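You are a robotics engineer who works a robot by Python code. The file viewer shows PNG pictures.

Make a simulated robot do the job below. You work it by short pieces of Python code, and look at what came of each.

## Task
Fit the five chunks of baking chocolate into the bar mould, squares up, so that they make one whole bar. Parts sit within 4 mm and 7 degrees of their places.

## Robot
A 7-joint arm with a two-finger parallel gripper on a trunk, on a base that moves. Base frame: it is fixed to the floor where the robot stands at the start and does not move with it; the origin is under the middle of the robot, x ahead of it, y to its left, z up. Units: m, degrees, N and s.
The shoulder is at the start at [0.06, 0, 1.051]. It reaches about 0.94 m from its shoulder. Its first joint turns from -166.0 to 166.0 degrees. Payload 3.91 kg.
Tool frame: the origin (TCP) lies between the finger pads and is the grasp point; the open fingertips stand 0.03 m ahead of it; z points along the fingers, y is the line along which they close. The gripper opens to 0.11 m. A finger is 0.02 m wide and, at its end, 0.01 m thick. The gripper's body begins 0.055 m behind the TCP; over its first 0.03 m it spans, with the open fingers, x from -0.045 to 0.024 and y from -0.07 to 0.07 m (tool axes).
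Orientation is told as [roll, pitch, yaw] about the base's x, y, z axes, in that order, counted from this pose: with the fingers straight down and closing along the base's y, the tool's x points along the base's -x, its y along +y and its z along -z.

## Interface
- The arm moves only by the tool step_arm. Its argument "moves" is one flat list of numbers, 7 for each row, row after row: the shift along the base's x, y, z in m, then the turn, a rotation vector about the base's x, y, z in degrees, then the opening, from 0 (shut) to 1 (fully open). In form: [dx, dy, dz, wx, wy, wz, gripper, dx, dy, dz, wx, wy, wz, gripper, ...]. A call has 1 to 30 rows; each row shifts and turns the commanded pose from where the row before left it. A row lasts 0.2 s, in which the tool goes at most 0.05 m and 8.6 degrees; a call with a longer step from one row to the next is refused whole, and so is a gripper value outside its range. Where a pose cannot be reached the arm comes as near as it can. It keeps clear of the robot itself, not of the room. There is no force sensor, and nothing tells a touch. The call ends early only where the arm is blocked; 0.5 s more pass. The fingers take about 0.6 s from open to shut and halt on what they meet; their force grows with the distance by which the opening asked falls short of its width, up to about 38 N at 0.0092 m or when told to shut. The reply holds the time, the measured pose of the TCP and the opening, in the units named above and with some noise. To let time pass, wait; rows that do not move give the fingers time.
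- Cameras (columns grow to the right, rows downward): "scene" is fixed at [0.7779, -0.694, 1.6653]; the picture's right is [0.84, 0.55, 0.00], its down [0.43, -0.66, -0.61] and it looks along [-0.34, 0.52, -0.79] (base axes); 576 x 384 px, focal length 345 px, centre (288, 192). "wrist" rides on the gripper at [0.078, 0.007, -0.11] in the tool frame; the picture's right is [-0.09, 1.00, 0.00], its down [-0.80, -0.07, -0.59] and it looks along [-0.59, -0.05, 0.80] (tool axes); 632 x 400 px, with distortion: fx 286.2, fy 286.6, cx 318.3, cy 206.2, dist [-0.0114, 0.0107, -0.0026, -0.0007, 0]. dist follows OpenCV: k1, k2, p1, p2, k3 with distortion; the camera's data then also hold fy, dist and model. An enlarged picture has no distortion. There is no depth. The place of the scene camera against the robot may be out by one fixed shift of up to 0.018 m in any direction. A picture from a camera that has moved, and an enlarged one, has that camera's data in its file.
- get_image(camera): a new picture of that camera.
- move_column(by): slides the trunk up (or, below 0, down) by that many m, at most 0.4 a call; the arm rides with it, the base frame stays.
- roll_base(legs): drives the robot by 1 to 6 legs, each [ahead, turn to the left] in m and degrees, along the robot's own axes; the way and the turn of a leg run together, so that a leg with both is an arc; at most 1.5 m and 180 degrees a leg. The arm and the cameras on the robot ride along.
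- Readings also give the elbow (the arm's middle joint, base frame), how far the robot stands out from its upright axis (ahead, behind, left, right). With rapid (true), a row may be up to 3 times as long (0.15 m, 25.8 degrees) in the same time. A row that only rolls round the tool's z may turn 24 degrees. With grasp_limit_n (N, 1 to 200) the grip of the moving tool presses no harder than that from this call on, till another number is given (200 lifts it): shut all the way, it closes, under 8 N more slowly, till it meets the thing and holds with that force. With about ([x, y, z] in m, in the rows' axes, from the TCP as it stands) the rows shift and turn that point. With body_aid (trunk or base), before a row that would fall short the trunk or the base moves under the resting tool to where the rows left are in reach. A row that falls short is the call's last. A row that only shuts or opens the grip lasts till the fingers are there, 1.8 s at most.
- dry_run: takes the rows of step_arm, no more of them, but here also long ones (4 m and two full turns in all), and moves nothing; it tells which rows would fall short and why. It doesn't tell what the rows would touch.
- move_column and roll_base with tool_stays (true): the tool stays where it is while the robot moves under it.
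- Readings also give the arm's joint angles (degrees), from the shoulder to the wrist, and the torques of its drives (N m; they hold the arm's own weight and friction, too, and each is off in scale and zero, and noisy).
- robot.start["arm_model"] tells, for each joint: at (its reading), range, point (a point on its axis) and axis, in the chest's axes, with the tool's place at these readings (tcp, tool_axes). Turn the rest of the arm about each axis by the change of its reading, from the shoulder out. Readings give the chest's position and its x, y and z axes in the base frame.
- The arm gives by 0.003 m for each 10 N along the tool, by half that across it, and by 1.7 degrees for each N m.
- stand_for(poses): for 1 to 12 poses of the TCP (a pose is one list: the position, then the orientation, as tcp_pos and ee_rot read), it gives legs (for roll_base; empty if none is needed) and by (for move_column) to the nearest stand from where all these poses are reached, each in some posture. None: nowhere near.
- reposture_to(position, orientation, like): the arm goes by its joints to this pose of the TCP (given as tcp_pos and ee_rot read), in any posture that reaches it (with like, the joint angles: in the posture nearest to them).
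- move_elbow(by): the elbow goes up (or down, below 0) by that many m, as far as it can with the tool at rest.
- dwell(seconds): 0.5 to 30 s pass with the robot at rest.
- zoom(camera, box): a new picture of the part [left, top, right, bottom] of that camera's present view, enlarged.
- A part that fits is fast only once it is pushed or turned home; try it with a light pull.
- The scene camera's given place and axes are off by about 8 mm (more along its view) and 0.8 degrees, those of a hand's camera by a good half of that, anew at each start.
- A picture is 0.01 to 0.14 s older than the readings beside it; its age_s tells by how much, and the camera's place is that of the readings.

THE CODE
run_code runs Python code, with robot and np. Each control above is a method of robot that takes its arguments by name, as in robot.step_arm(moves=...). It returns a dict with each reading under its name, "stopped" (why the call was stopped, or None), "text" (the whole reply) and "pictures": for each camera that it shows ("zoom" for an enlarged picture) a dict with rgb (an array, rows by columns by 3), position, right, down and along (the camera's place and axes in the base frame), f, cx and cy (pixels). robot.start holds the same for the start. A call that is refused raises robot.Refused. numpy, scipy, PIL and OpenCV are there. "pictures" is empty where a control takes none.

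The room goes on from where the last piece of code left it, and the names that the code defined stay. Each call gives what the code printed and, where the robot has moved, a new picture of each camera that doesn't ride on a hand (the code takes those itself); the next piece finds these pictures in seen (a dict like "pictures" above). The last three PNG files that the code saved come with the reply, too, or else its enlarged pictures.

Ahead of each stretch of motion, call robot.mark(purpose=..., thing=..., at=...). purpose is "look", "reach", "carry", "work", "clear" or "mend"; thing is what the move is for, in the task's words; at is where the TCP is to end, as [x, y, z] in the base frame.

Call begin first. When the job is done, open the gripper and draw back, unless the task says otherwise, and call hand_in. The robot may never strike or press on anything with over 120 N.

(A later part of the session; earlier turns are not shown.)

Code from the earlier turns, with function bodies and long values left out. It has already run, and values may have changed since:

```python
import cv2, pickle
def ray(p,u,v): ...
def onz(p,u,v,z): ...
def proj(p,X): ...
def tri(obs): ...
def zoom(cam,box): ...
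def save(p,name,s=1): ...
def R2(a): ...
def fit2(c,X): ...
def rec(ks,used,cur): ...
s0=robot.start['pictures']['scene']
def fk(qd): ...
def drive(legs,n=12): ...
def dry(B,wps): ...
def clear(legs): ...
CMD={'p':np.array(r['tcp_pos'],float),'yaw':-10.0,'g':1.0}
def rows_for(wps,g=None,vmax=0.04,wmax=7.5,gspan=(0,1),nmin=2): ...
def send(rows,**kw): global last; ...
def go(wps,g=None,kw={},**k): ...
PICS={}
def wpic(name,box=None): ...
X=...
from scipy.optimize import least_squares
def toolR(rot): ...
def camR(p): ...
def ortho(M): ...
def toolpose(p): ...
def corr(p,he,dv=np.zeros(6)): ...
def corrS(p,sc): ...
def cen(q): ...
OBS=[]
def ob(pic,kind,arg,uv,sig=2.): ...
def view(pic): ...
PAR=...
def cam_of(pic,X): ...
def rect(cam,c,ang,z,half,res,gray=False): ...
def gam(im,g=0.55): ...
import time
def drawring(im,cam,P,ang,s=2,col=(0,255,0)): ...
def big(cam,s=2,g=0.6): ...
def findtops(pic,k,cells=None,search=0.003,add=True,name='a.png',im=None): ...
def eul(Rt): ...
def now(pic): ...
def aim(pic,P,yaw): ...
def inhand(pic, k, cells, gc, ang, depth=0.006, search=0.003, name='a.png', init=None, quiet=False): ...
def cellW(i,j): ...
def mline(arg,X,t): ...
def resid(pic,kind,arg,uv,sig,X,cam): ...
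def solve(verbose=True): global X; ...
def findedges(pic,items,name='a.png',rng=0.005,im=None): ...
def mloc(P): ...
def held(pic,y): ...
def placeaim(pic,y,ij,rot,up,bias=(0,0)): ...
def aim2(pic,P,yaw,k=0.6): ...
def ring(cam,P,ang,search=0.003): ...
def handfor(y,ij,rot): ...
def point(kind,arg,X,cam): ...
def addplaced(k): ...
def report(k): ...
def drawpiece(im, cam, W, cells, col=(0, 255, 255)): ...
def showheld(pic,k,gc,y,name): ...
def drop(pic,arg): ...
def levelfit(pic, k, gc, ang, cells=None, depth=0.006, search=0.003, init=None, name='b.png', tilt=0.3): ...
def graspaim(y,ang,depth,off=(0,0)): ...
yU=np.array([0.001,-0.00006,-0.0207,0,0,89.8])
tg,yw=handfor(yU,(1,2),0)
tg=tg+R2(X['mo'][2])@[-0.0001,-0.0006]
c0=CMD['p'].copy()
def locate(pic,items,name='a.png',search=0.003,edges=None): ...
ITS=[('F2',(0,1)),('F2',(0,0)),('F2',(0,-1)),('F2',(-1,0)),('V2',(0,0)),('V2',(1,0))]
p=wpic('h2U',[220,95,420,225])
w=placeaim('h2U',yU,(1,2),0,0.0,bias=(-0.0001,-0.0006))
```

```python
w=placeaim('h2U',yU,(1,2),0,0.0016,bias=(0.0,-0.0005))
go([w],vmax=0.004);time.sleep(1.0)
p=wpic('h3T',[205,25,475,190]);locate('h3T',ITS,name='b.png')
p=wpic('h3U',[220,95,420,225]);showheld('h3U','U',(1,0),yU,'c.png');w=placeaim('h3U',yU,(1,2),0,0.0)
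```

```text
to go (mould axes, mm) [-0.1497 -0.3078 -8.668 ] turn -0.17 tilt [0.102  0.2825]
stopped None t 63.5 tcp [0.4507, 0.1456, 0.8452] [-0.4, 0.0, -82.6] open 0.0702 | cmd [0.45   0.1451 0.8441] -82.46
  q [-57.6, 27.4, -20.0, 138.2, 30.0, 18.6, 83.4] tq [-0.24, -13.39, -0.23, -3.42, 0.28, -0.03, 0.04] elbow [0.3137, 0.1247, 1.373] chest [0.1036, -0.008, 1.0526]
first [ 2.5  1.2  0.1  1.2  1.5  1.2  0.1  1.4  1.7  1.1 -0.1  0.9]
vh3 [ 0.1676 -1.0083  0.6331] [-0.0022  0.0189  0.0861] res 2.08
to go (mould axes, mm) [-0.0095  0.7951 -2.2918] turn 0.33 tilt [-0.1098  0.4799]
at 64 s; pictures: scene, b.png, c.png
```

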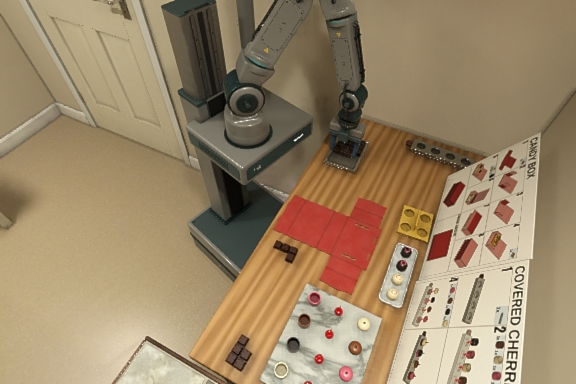

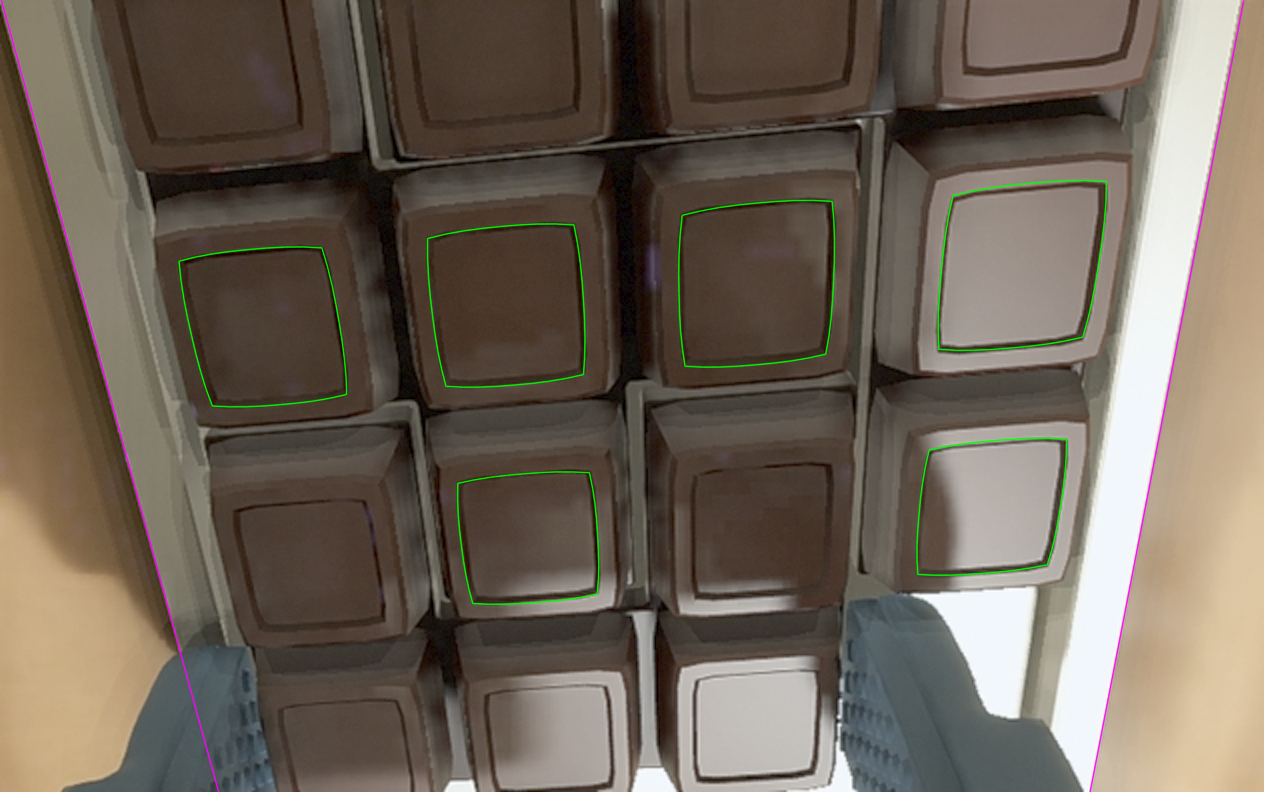

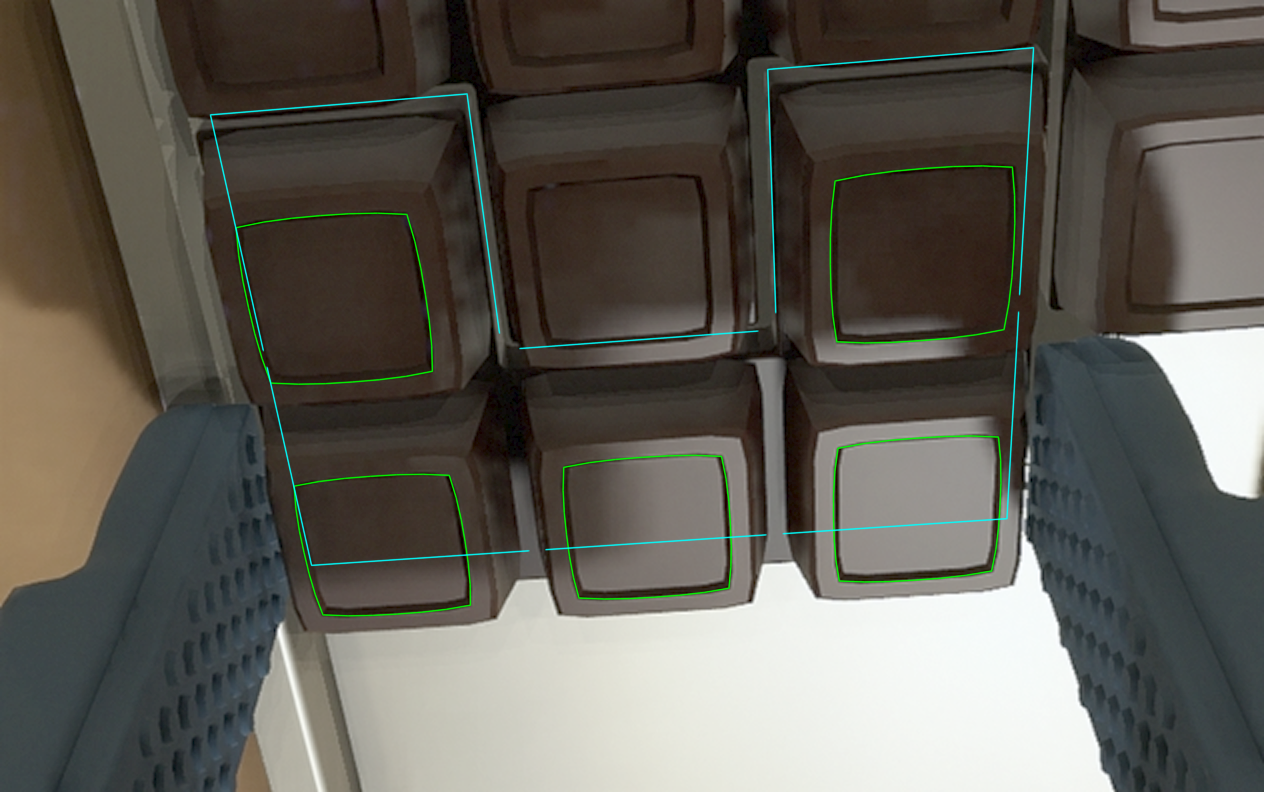

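```python
robot.mark(purpose='clear',thing='U-shaped chunk of chocolate',at=[0.45,0.145,0.875])
send([[0,0,0.0004,0,0,0,0.66],[0,0,0.0006,0,0,0,0.72]]);time.sleep(0.6)
p=wpic('h4T',[205,60,475,225]);save(big(p),'a.png')
sC=zoom('scene',[130,310,250,384]);PICS['sC']=sC;save(big(sC),'b.png')
PICS['s0']=s0
print(tri([(cam_of('s0',X),366/2.5,843/2.5),(cam_of('w0',X),228/2,490/2)]))
```

```text
stopped None t 64.3 tcp [0.4502, 0.1455, 0.8454] [-0.2, 0.0, -82.5] open 0.0787 | cmd [0.45   0.1451 0.8451] -82.46
  q [-57.4, 27.2, -19.8, 138.4, 30.1, 18.3, 83.2] tq [-0.15, -13.6, -0.93, -3.46, 0.06, -0.08, 0.05] elbow [0.3117, 0.1242, 1.3739] chest [0.1037, -0.0079, 1.0525]
(array([ 0.3799, -0.6694,  0.8807]), [np.float64(0.006419908095754873), np.float64(0.006419908095754897)])
at 64 s; pictures: scene, a.png, b.png
```

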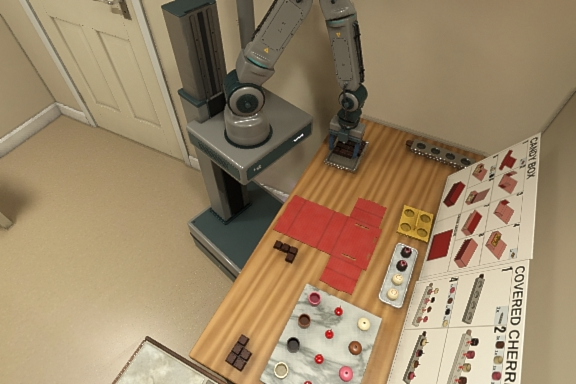

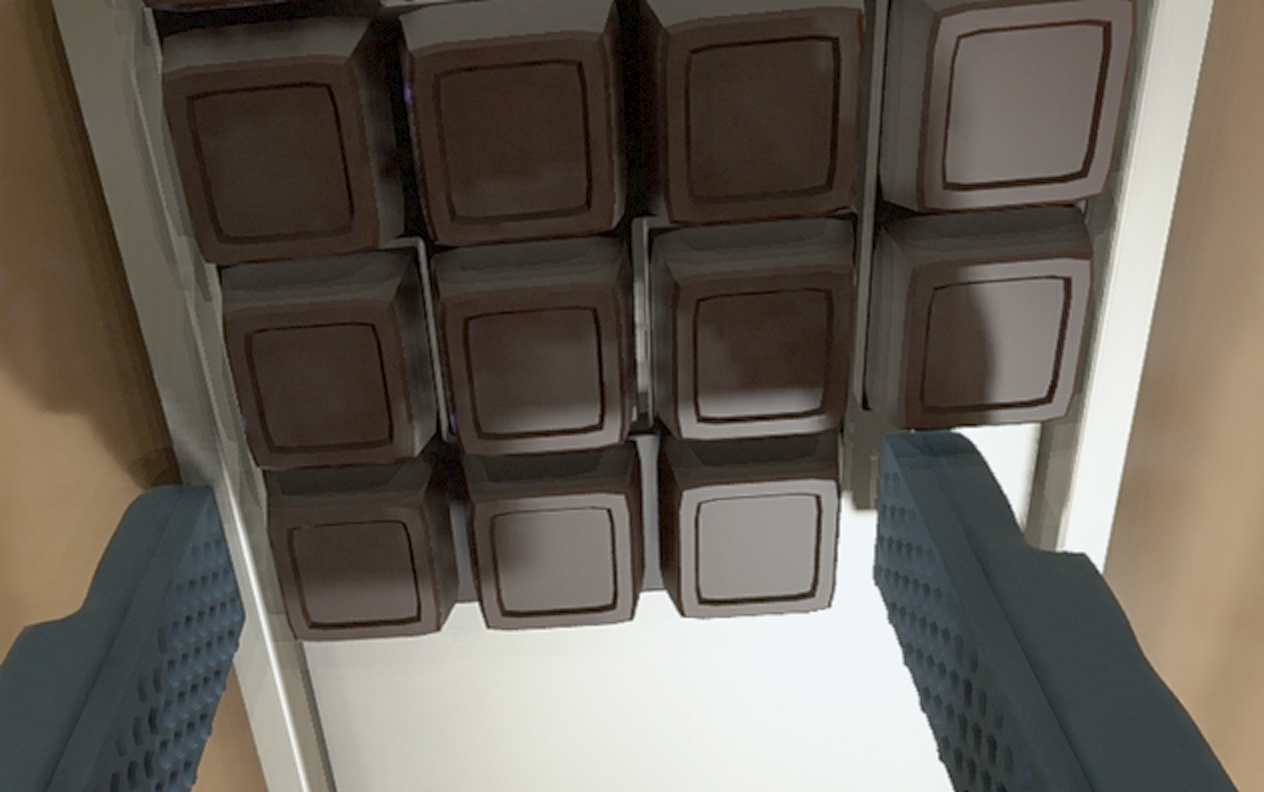

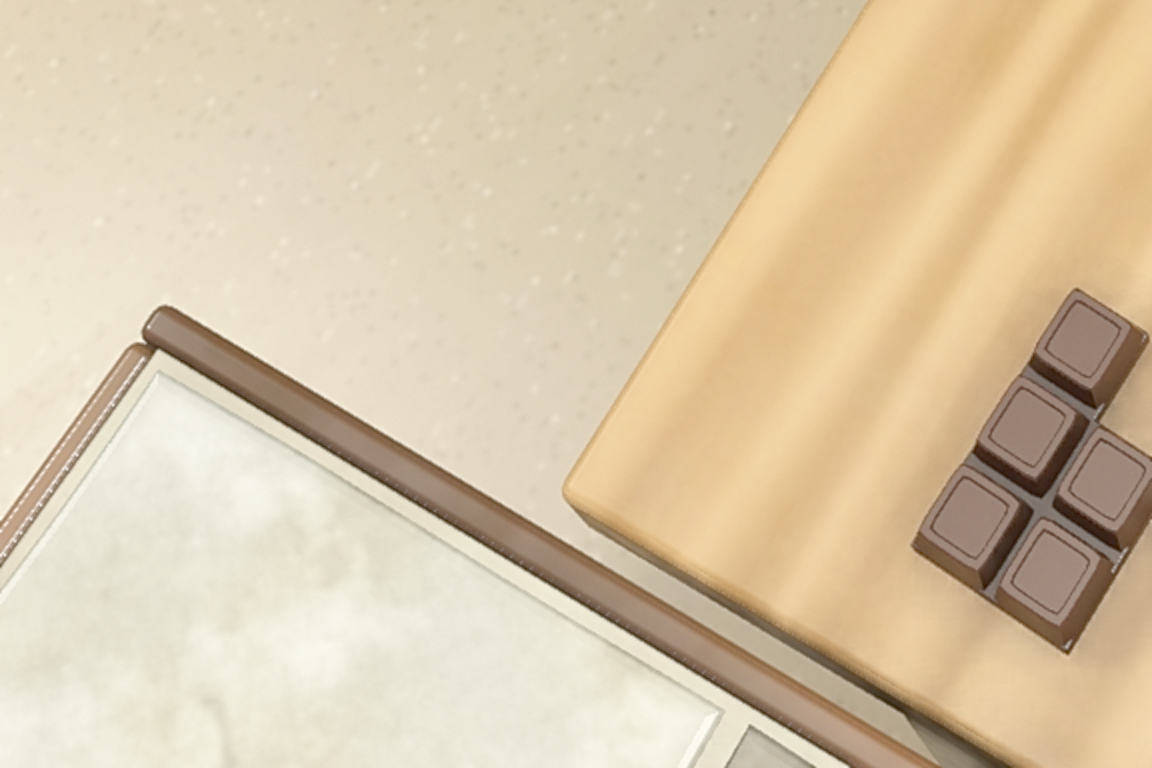

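```python
locate('h4T',ITS,name='a.png');addplaced('U');X['U2'][:2]+=R2(X['mo'][2])@[0,-0.0006]
_=findtops('h4T','U2',search=0.0008,name='a.png');solve(['he','fl']);report('V');report('F');report('U')
c=cam_of('sC',X)
for z in (0.86,0.88,0.90): print(z,[onz(c,u/2,v/2,z)[:2] for u,v in [(168,305),(600,565),(940,765)]])
print('table end',[onz(c,u/2,v/2,X['zt'][0])[:2] for u,v in [(565,495),(1005,765)]])
print(point('top',('P',(0,1)),X,None))
ce=cam_of('e1',X)
print([onz(ce,u/2,v/2,0.885) for u,v in [(0,628),(180,663)]])
save(big(PICS['e1']),'b.png')
```

```text
first [ 1.9  2.  -0.3  2.  -0.4  2.  -0.3  2.1 -0.3  1.8 -0.2  1.7]
vh4 [ 0.619  -1.894  -0.0408] [-0.0064  0.0358  0.0638] res 1.39
h4T U2 (0, 1) [0.1 0.4] -18.6
h4T U2 (0, 0) [0.  0.4] -19.1
h4T U2 (1, 0) [0.  0.3] -17.2
h4T U2 (2, 0) [-0.1  0.4] -17.3
h4T U2 (2, 1) [-0.2  0.1] -18.5
he [ 0.0038 -0.001  -0.0027  0.4611 -0.0925 -0.0802] +- [0.0004 0.0003 0.0009 0.0976 0.1125 0.101 ]
fl [0.0081] +- [0.0005]
rms 0.36360850573488146
V turn -0.2 [((3, 3), (0.6, -1.0)), ((3, 4), (0.7, -1.0)), ((3, 5), (0.7, -1.0)), ((2, 5), (0.7, -0.9)), ((1, 5), (0.7, -0.8))]
F turn -0.0 [((0, 4), (-0.4, -0.3)), ((0, 5), (-0.4, -0.3)), ((1, 4), (-0.4, -0.3)), ((1, 3), (-0.4, -0.3)), ((2, 4), (-0.4, -0.3))]
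U turn -0.17 [((0, 3), (-0.1, -0.1)), ((0, 2), (-0.1, -0.1)), ((1, 2), (-0.1, -0.2)), ((2, 2), (-0.1, -0.3)), ((2, 3), (-0.1, -0.3))]
0.86 [array([ 0.3649, -0.6703]), array([ 0.4906, -0.6565]), array([ 0.5812, -0.6457])]
0.88 [array([ 0.3746, -0.6708]), array([ 0.4973, -0.6573]), array([ 0.5857, -0.6469])]
0.9 [array([ 0.3843, -0.6713]), array([ 0.5039, -0.6582]), array([ 0.5902, -0.648 ])]
table end [array([ 0.4521, -0.6467]), array([ 0.5805, -0.6339])]
[ 0.5419 -0.5738  0.8146]
[array([ 0.4074, -0.6394,  0.885 ]), array([ 0.4549, -0.636 ,  0.885 ])]
at 64 s; pictures: a.png, b.png
```

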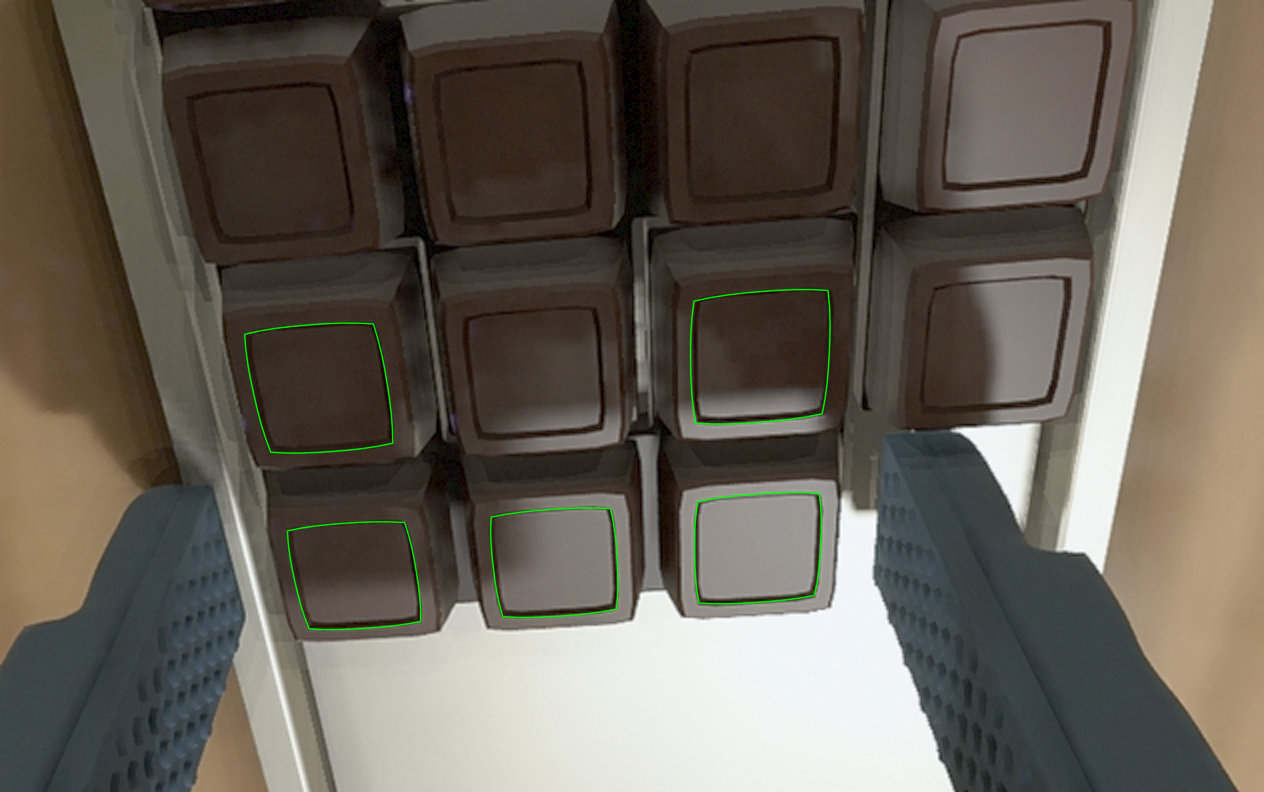

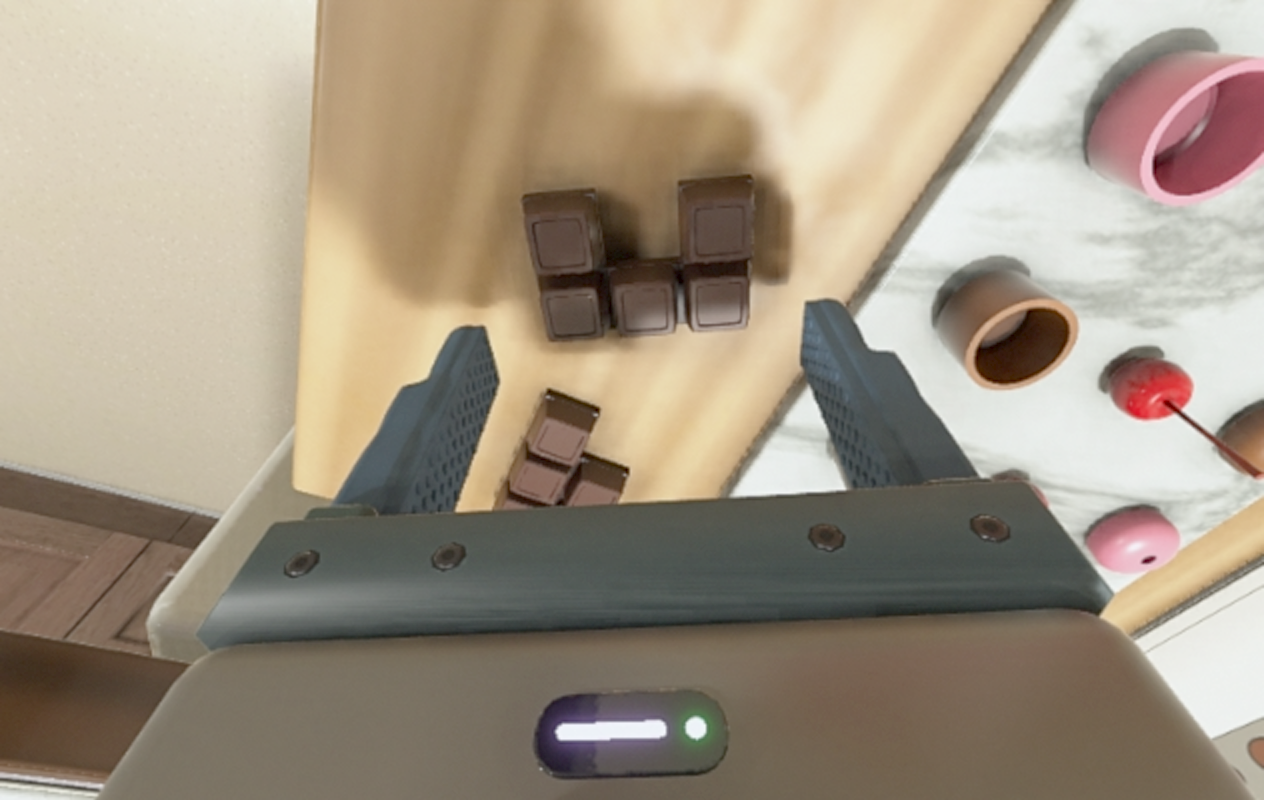

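```python
def onplane(cam,u,v,p0,n): d=ray(cam,u,v);return cam['position']+d*((p0-cam['position'])@n)/(d@n)
pc=np.array([0.4973,-0.6573,0.88]);nc=np.array([-0.113,1,0])
for pic,pts in (('e1',[(0,628),(180,663),(0,745),(100,770)]),('g1',[(0,585),(190,660),(0,680),(130,725)]),('w0',[(228,490),(248,515),(100,512),(100,540)])):
    c=cam_of(pic,X);print(pic,[onplane(c,u/2,v/2,pc,nc) for u,v in pts])
c=cam_of('e1',X)
for u,v in [(272,522),(1028,481),(198,635),(1112,595),(215,650),(1100,612),(98,798),(1262,790)]:
    P=onplane(c,u/2,v/2,c['T']+c['Rt']@[0.024,0,0],c['Rt'][:,0]);print((u,v),c['Rt'].T@(P-c['T']))
save(big(PICS['g1']),'a.png');sh_=zoom('scene',[310,85,400,175]);save(big(sh_),'b.png')
```

```text
e1 [array([ 0.3952, -0.6688,  0.8723]), array([ 0.4494, -0.6627,  0.8732]), array([ 0.4205, -0.666 ,  0.9049]), array([ 0.448 , -0.6629,  0.9081])]
g1 [array([ 0.4978, -0.6572,  0.8736]), array([ 0.5534, -0.651 ,  0.8727]), array([ 0.5151, -0.6553,  0.8956]), array([ 0.5496, -0.6514,  0.8959])]
w0 [array([ 0.3878, -0.6697,  0.8743]), array([ 0.4176, -0.6663,  0.8756]), array([ 0.3267, -0.6766,  0.9573]), array([ 0.34  , -0.6751,  0.9704])]
(272, 522) [ 0.024  -0.0527 -0.056 ]
(1028, 481) [ 0.024   0.0528 -0.0565]
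(198, 635) [ 0.024  -0.0521 -0.0741]
(1112, 595) [ 0.024   0.0523 -0.0743]
(215, 650) [ 0.024  -0.0487 -0.0761]
(1100, 612) [ 0.024   0.0498 -0.0763]
(98, 798) [ 0.024  -0.0507 -0.091 ]
(1262, 790) [ 0.024   0.0519 -0.0929]
at 64 s; pictures: a.png, b.png
```

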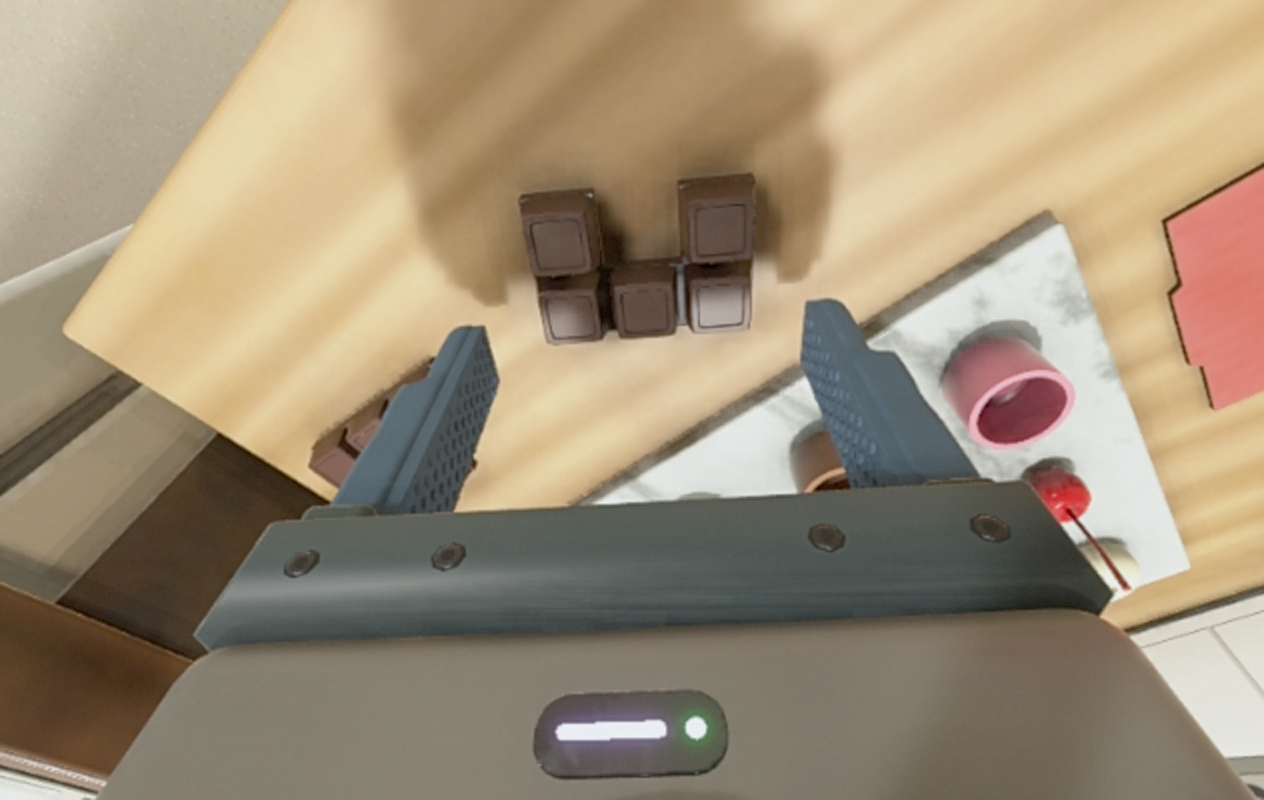

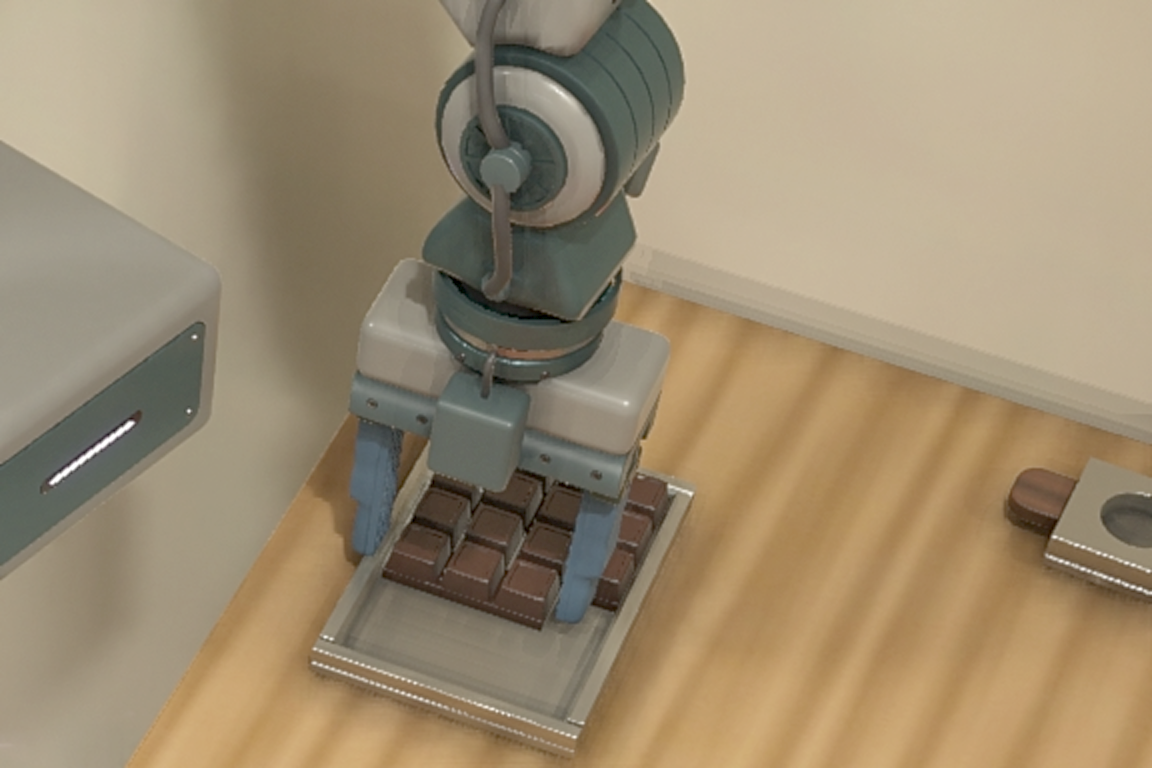

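```python
G=point('top',('P',(0,1)),X,None);yw=X['P'][2];print(G,yw)
c0=CMD['p'].copy()
wps=[(c0[0],c0[1],0.872,CMD['yaw']),(0.53,-0.02,0.905,-58),(0.545,-0.3,0.905,-22),(G[0],G[1]+0.04,0.888,yw-1),(G[0],G[1],0.866,yw)]
rows,_,_=rows_for(wps,0.77,vmax=0.04);print(len(rows))
dr=robot.dry_run(moves=[float(v) for r_ in rows for v in r_]+[0,0,-0.032,0,0,0,0.77])['text'];print(dr)
if dr.startswith('every'):
    robot.mark(purpose='reach',thing='P-shaped chunk of chocolate',at=[float(G[0]),float(G[1]),0.836])
    go(wps,g=0.77,vmax=0.04,gspan=(0.2,0.8));time.sleep(1.0)
    p=wpic('i1');save(big(p),'a.png');print(now('i1'))
    p=wpic('i1P',[240,110,400,215]);yP=levelfit('i1P','P',(0,1),0,cells=[(0,2),(0,1),(0,0),(1,1)],init=[0,0,G[2]-now('i1')[0][2],0,0,0],search=0.004,name='b.png')
```

```text
[ 0.5419 -0.5738  0.8146] 2.430320967275579
22
every row is in reach
stopped None t 69.3 tcp [0.5417, -0.5739, 0.8675] [0.0, 0.0, 2.7] open 0.0851 | cmd [ 0.5419 -0.5738  0.866 ] 2.43
  q [41.5, 60.1, -8.7, 59.3, 8.6, 61.1, -62.6] tq [-0.39, -26.57, -0.94, -7.32, 0.02, -0.1, 0.11] elbow [0.3752, -0.2964, 1.205] chest [0.1029, -0.0095, 1.0502]
(array([ 0.5407, -0.5745,  0.8673]), array([-0.2387, -0.1057,  2.5791]))
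first [ 1.7 -1.5  1.9 -1.5  1.9 -1.5  1.7 -1.5]
in hand [  1.8747  -1.5161 -52.7416] [-0.0082  0.0699  0.1606] res 0.63
at 69 s; pictures: scene, a.png, b.png
```

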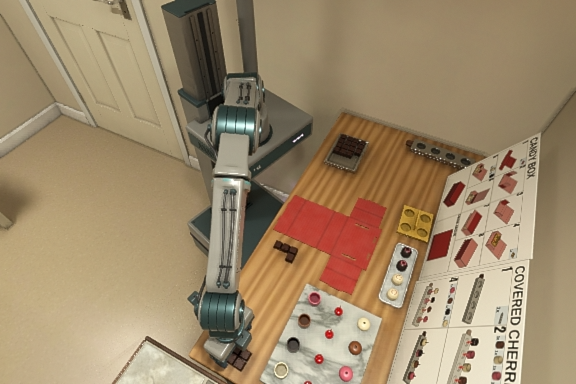

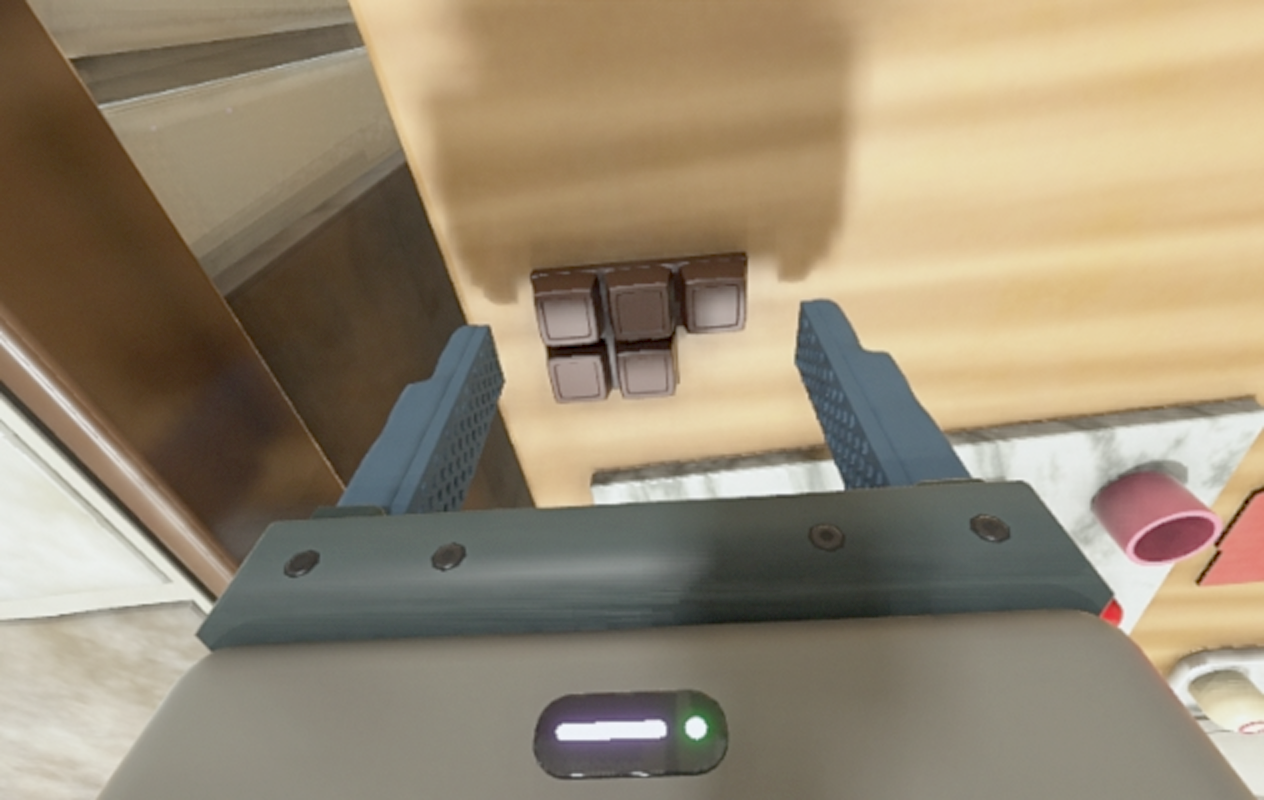

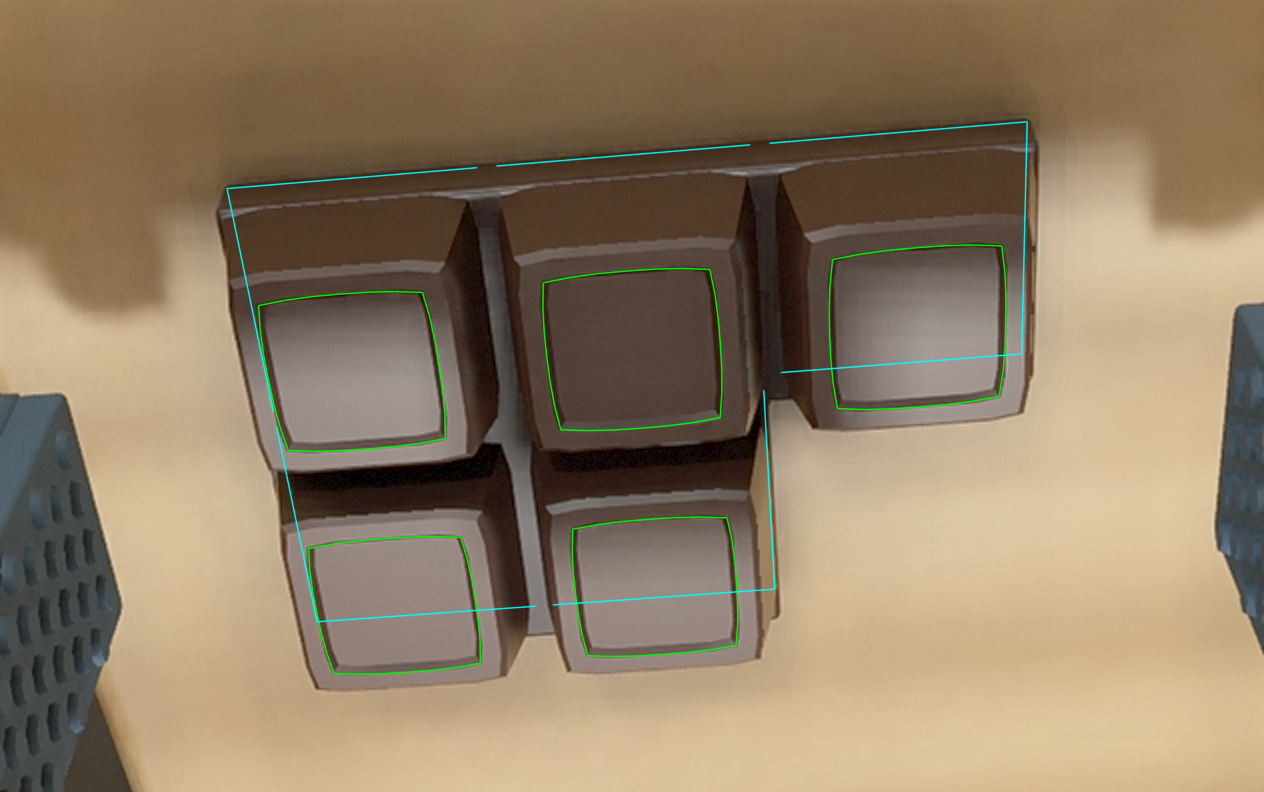

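```python
w=graspaim(yP,0,0.0093);print(w)
robot.mark(purpose='reach',thing='P-shaped chunk of chocolate',at=[float(v) for v in w[:3]])
go([(w[0],w[1],w[2]+0.015,w[3]),w],vmax=0.012);time.sleep(0.8)
p=wpic('i2P',[225,130,415,250]);print(now('i2P'));yP=levelfit('i2P','P',(0,1),0,depth=0.009,name='a.png')
```

```text
(np.float64(0.5438772092140025), np.float64(-0.5751956197290485), np.float64(0.8339584187426206), np.float64(2.590944663958322))
stopped None t 70.6 tcp [0.5439, -0.5747, 0.8346] [0.0, 0.0, 2.7] open 0.0851 | cmd [ 0.5439 -0.5752  0.834 ] 2.59
  q [41.7, 63.2, -8.3, 58.5, 8.7, 58.8, -62.6] tq [-0.48, -26.84, -0.93, -7.05, 0.02, -0.1, 0.06] elbow [0.3783, -0.3013, 1.1868] chest [0.1029, -0.0095, 1.0502]
(array([ 0.542 , -0.5749,  0.8356]), array([-0.1208, -0.044 ,  2.6307]))
first [-0.1  0.  -1.4  0.1  0.   0.1 -0.2  0.2 -0.2  0.3]
in hand [  0.1527   0.0824 -21.3224] [0.0353 0.0925 0.1006] res 0.62
at 71 s; pictures: scene, a.png
```

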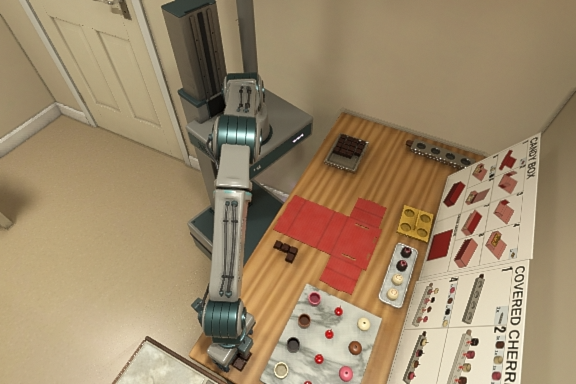

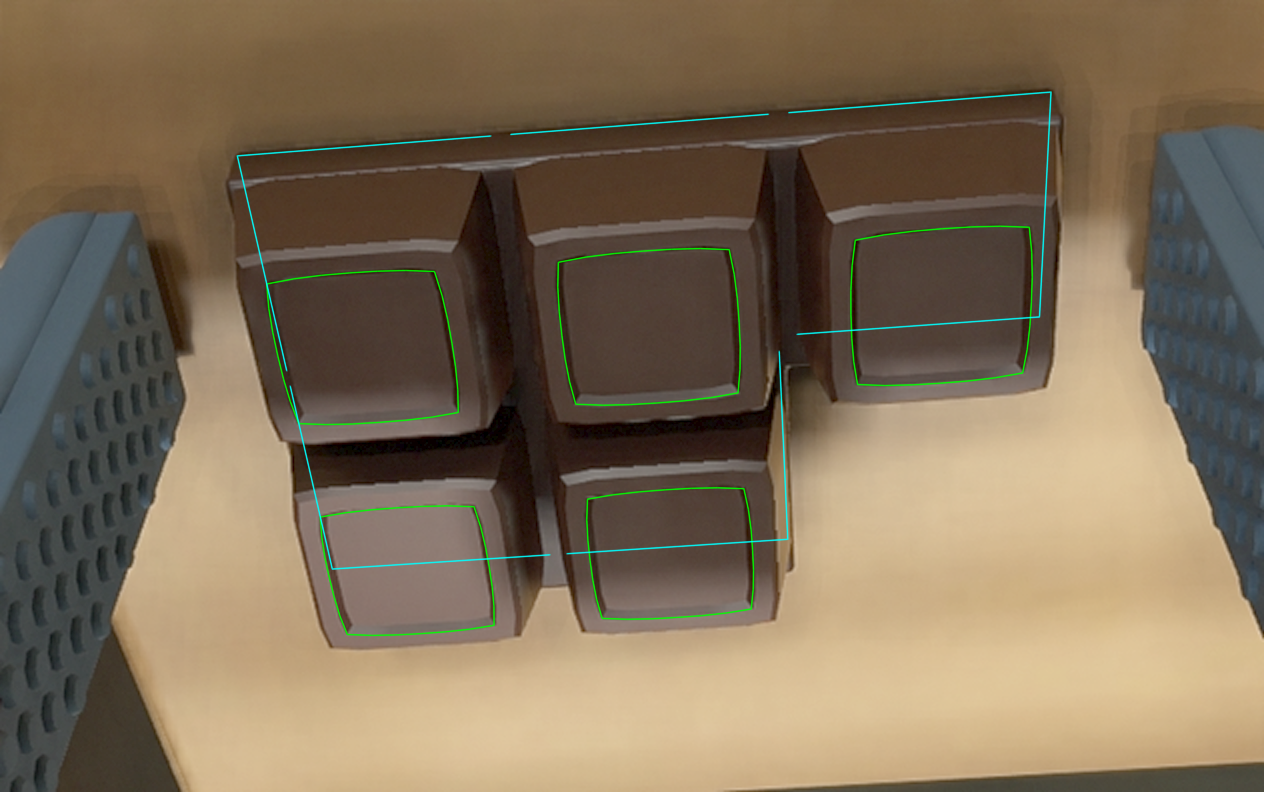

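```python
send([[0,0,-0.0007,0,0,0,0.71],[0,0,0,0,0,0,0.0],[0,0,0,0,0,0,0.0]],grasp_limit_n=15);time.sleep(0.6)
p=wpic('i3P',[225,130,415,250]);print(now('i3P'));yP=levelfit('i3P','P',(0,1),0,depth=0.009,search=0.0015,name='a.png')
```

```text
stopped None t 72.0 tcp [0.5441, -0.575, 0.8343] [0.1, 0.0, 2.7] open 0.0703 | cmd [ 0.5439 -0.5752  0.8333] 2.59
  q [41.7, 63.3, -8.3, 58.2, 8.7, 58.9, -62.6] tq [-0.03, -26.36, -0.77, -7.14, 0.03, -0.03, 0.05] elbow [0.3751, -0.3029, 1.188] chest [0.1029, -0.0095, 1.0502]
(array([ 0.5423, -0.5752,  0.8352]), array([-0.0679, -0.0516,  2.6312]))
first [-1.2  0.  -1.  -0.1 -1.  -0.2 -0.8 -0.1  0.4 -0.2]
in hand [ -1.1972  -0.114  -20.6788] [-0.0532 -0.0217  0.11  ] res 0.47
at 72 s; pictures: scene, a.png
```

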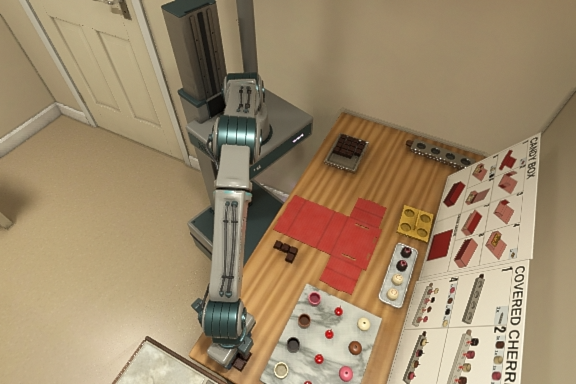

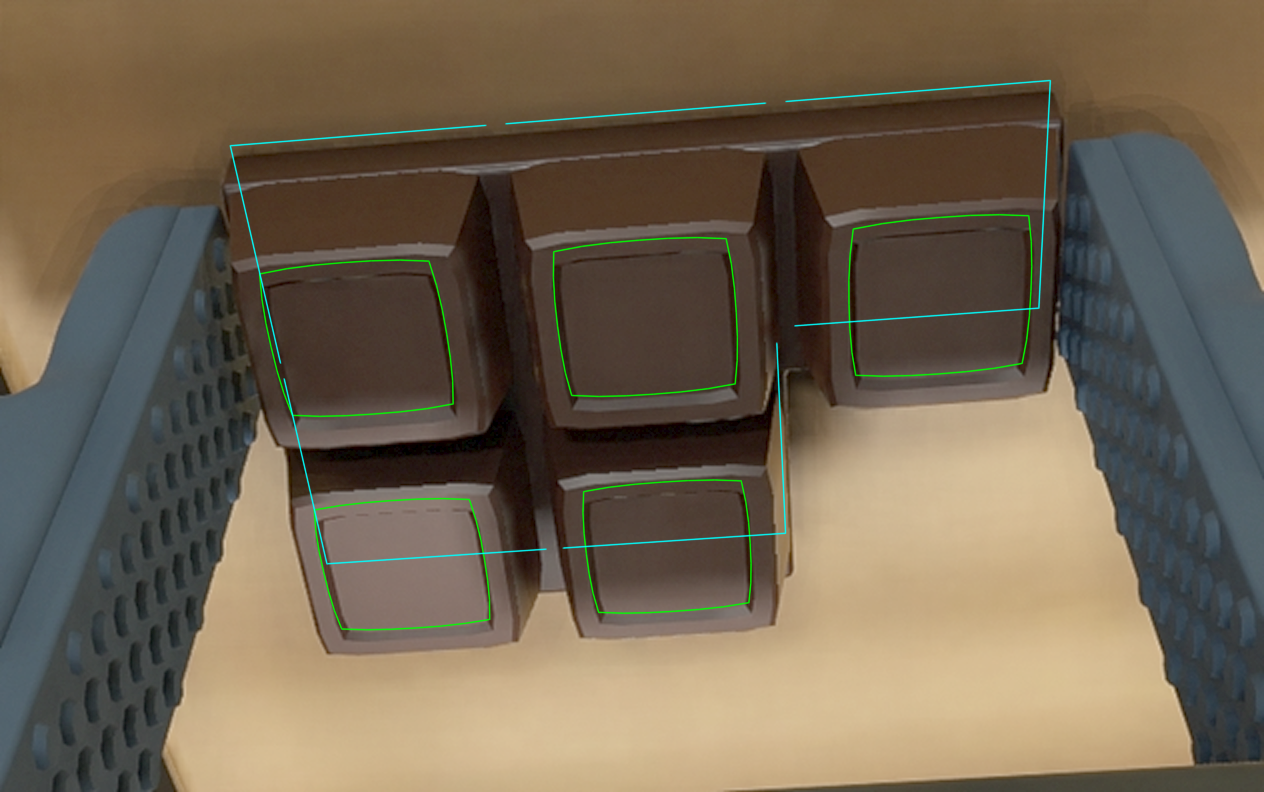

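```python
yP=levelfit('i3P','P',(0,1),0,init=[0.0002,-0.0001,-0.0208,0,0,0.1],search=0.0004,name='c.png');yP[3:5]=0
tg,yw=handfor(yP,(1,1),-90);tg=tg+R2(X['mo'][2])@[-0.0001,0.0];print(tg,yw)
robot.mark(purpose='carry',thing='P-shaped chunk of chocolate',at=[float(tg[0]),float(tg[1]),0.846])
c0=CMD['p'].copy()
go([(c0[0],c0[1]+0.001,0.856,CMD['yaw']),(0.545,-0.47,0.885,-6),(0.54,-0.10,0.895,-54),(tg[0]+0.007,tg[1]-0.015,0.885,yw+1.5),(tg[0],tg[1],0.866,yw)],vmax=0.034)
time.sleep(1.0)
p=wpic('j1');save(big(p),'b.png');print(now('j1'))
p=wpic('j1P',[225,130,415,250]);showheld('j1P','P',(0,1),yP,'a.png')
```

```text
first [ 0.   0.1  0.   0.   0.1  0.   0.1  0.   0.1 -0.1]
in hand [  0.1672  -0.0907 -20.6739] [-0.0404 -0.0214  0.07  ] res 0.5
[0.4535 0.1214] -82.42805807687249
stopped None t 77.5 tcp [0.4532, 0.1209, 0.8672] [0.0, 0.3, -82.3] open 0.0703 | cmd [0.4535 0.1214 0.866 ] -82.43
  q [-58.7, 23.5, -25.5, 139.8, 28.9, 21.3, 80.1] tq [0.21, -12.17, -0.95, -3.65, 0.12, -0.12, 0.04] elbow [0.2959, 0.1072, 1.3841] chest [0.1027, -0.0093, 1.0506]
(array([0.4536, 0.1204, 0.8682]), array([ -0.1166,   0.2189, -82.3724]))
at 77 s; pictures: scene, c.png, b.png, a.png
```

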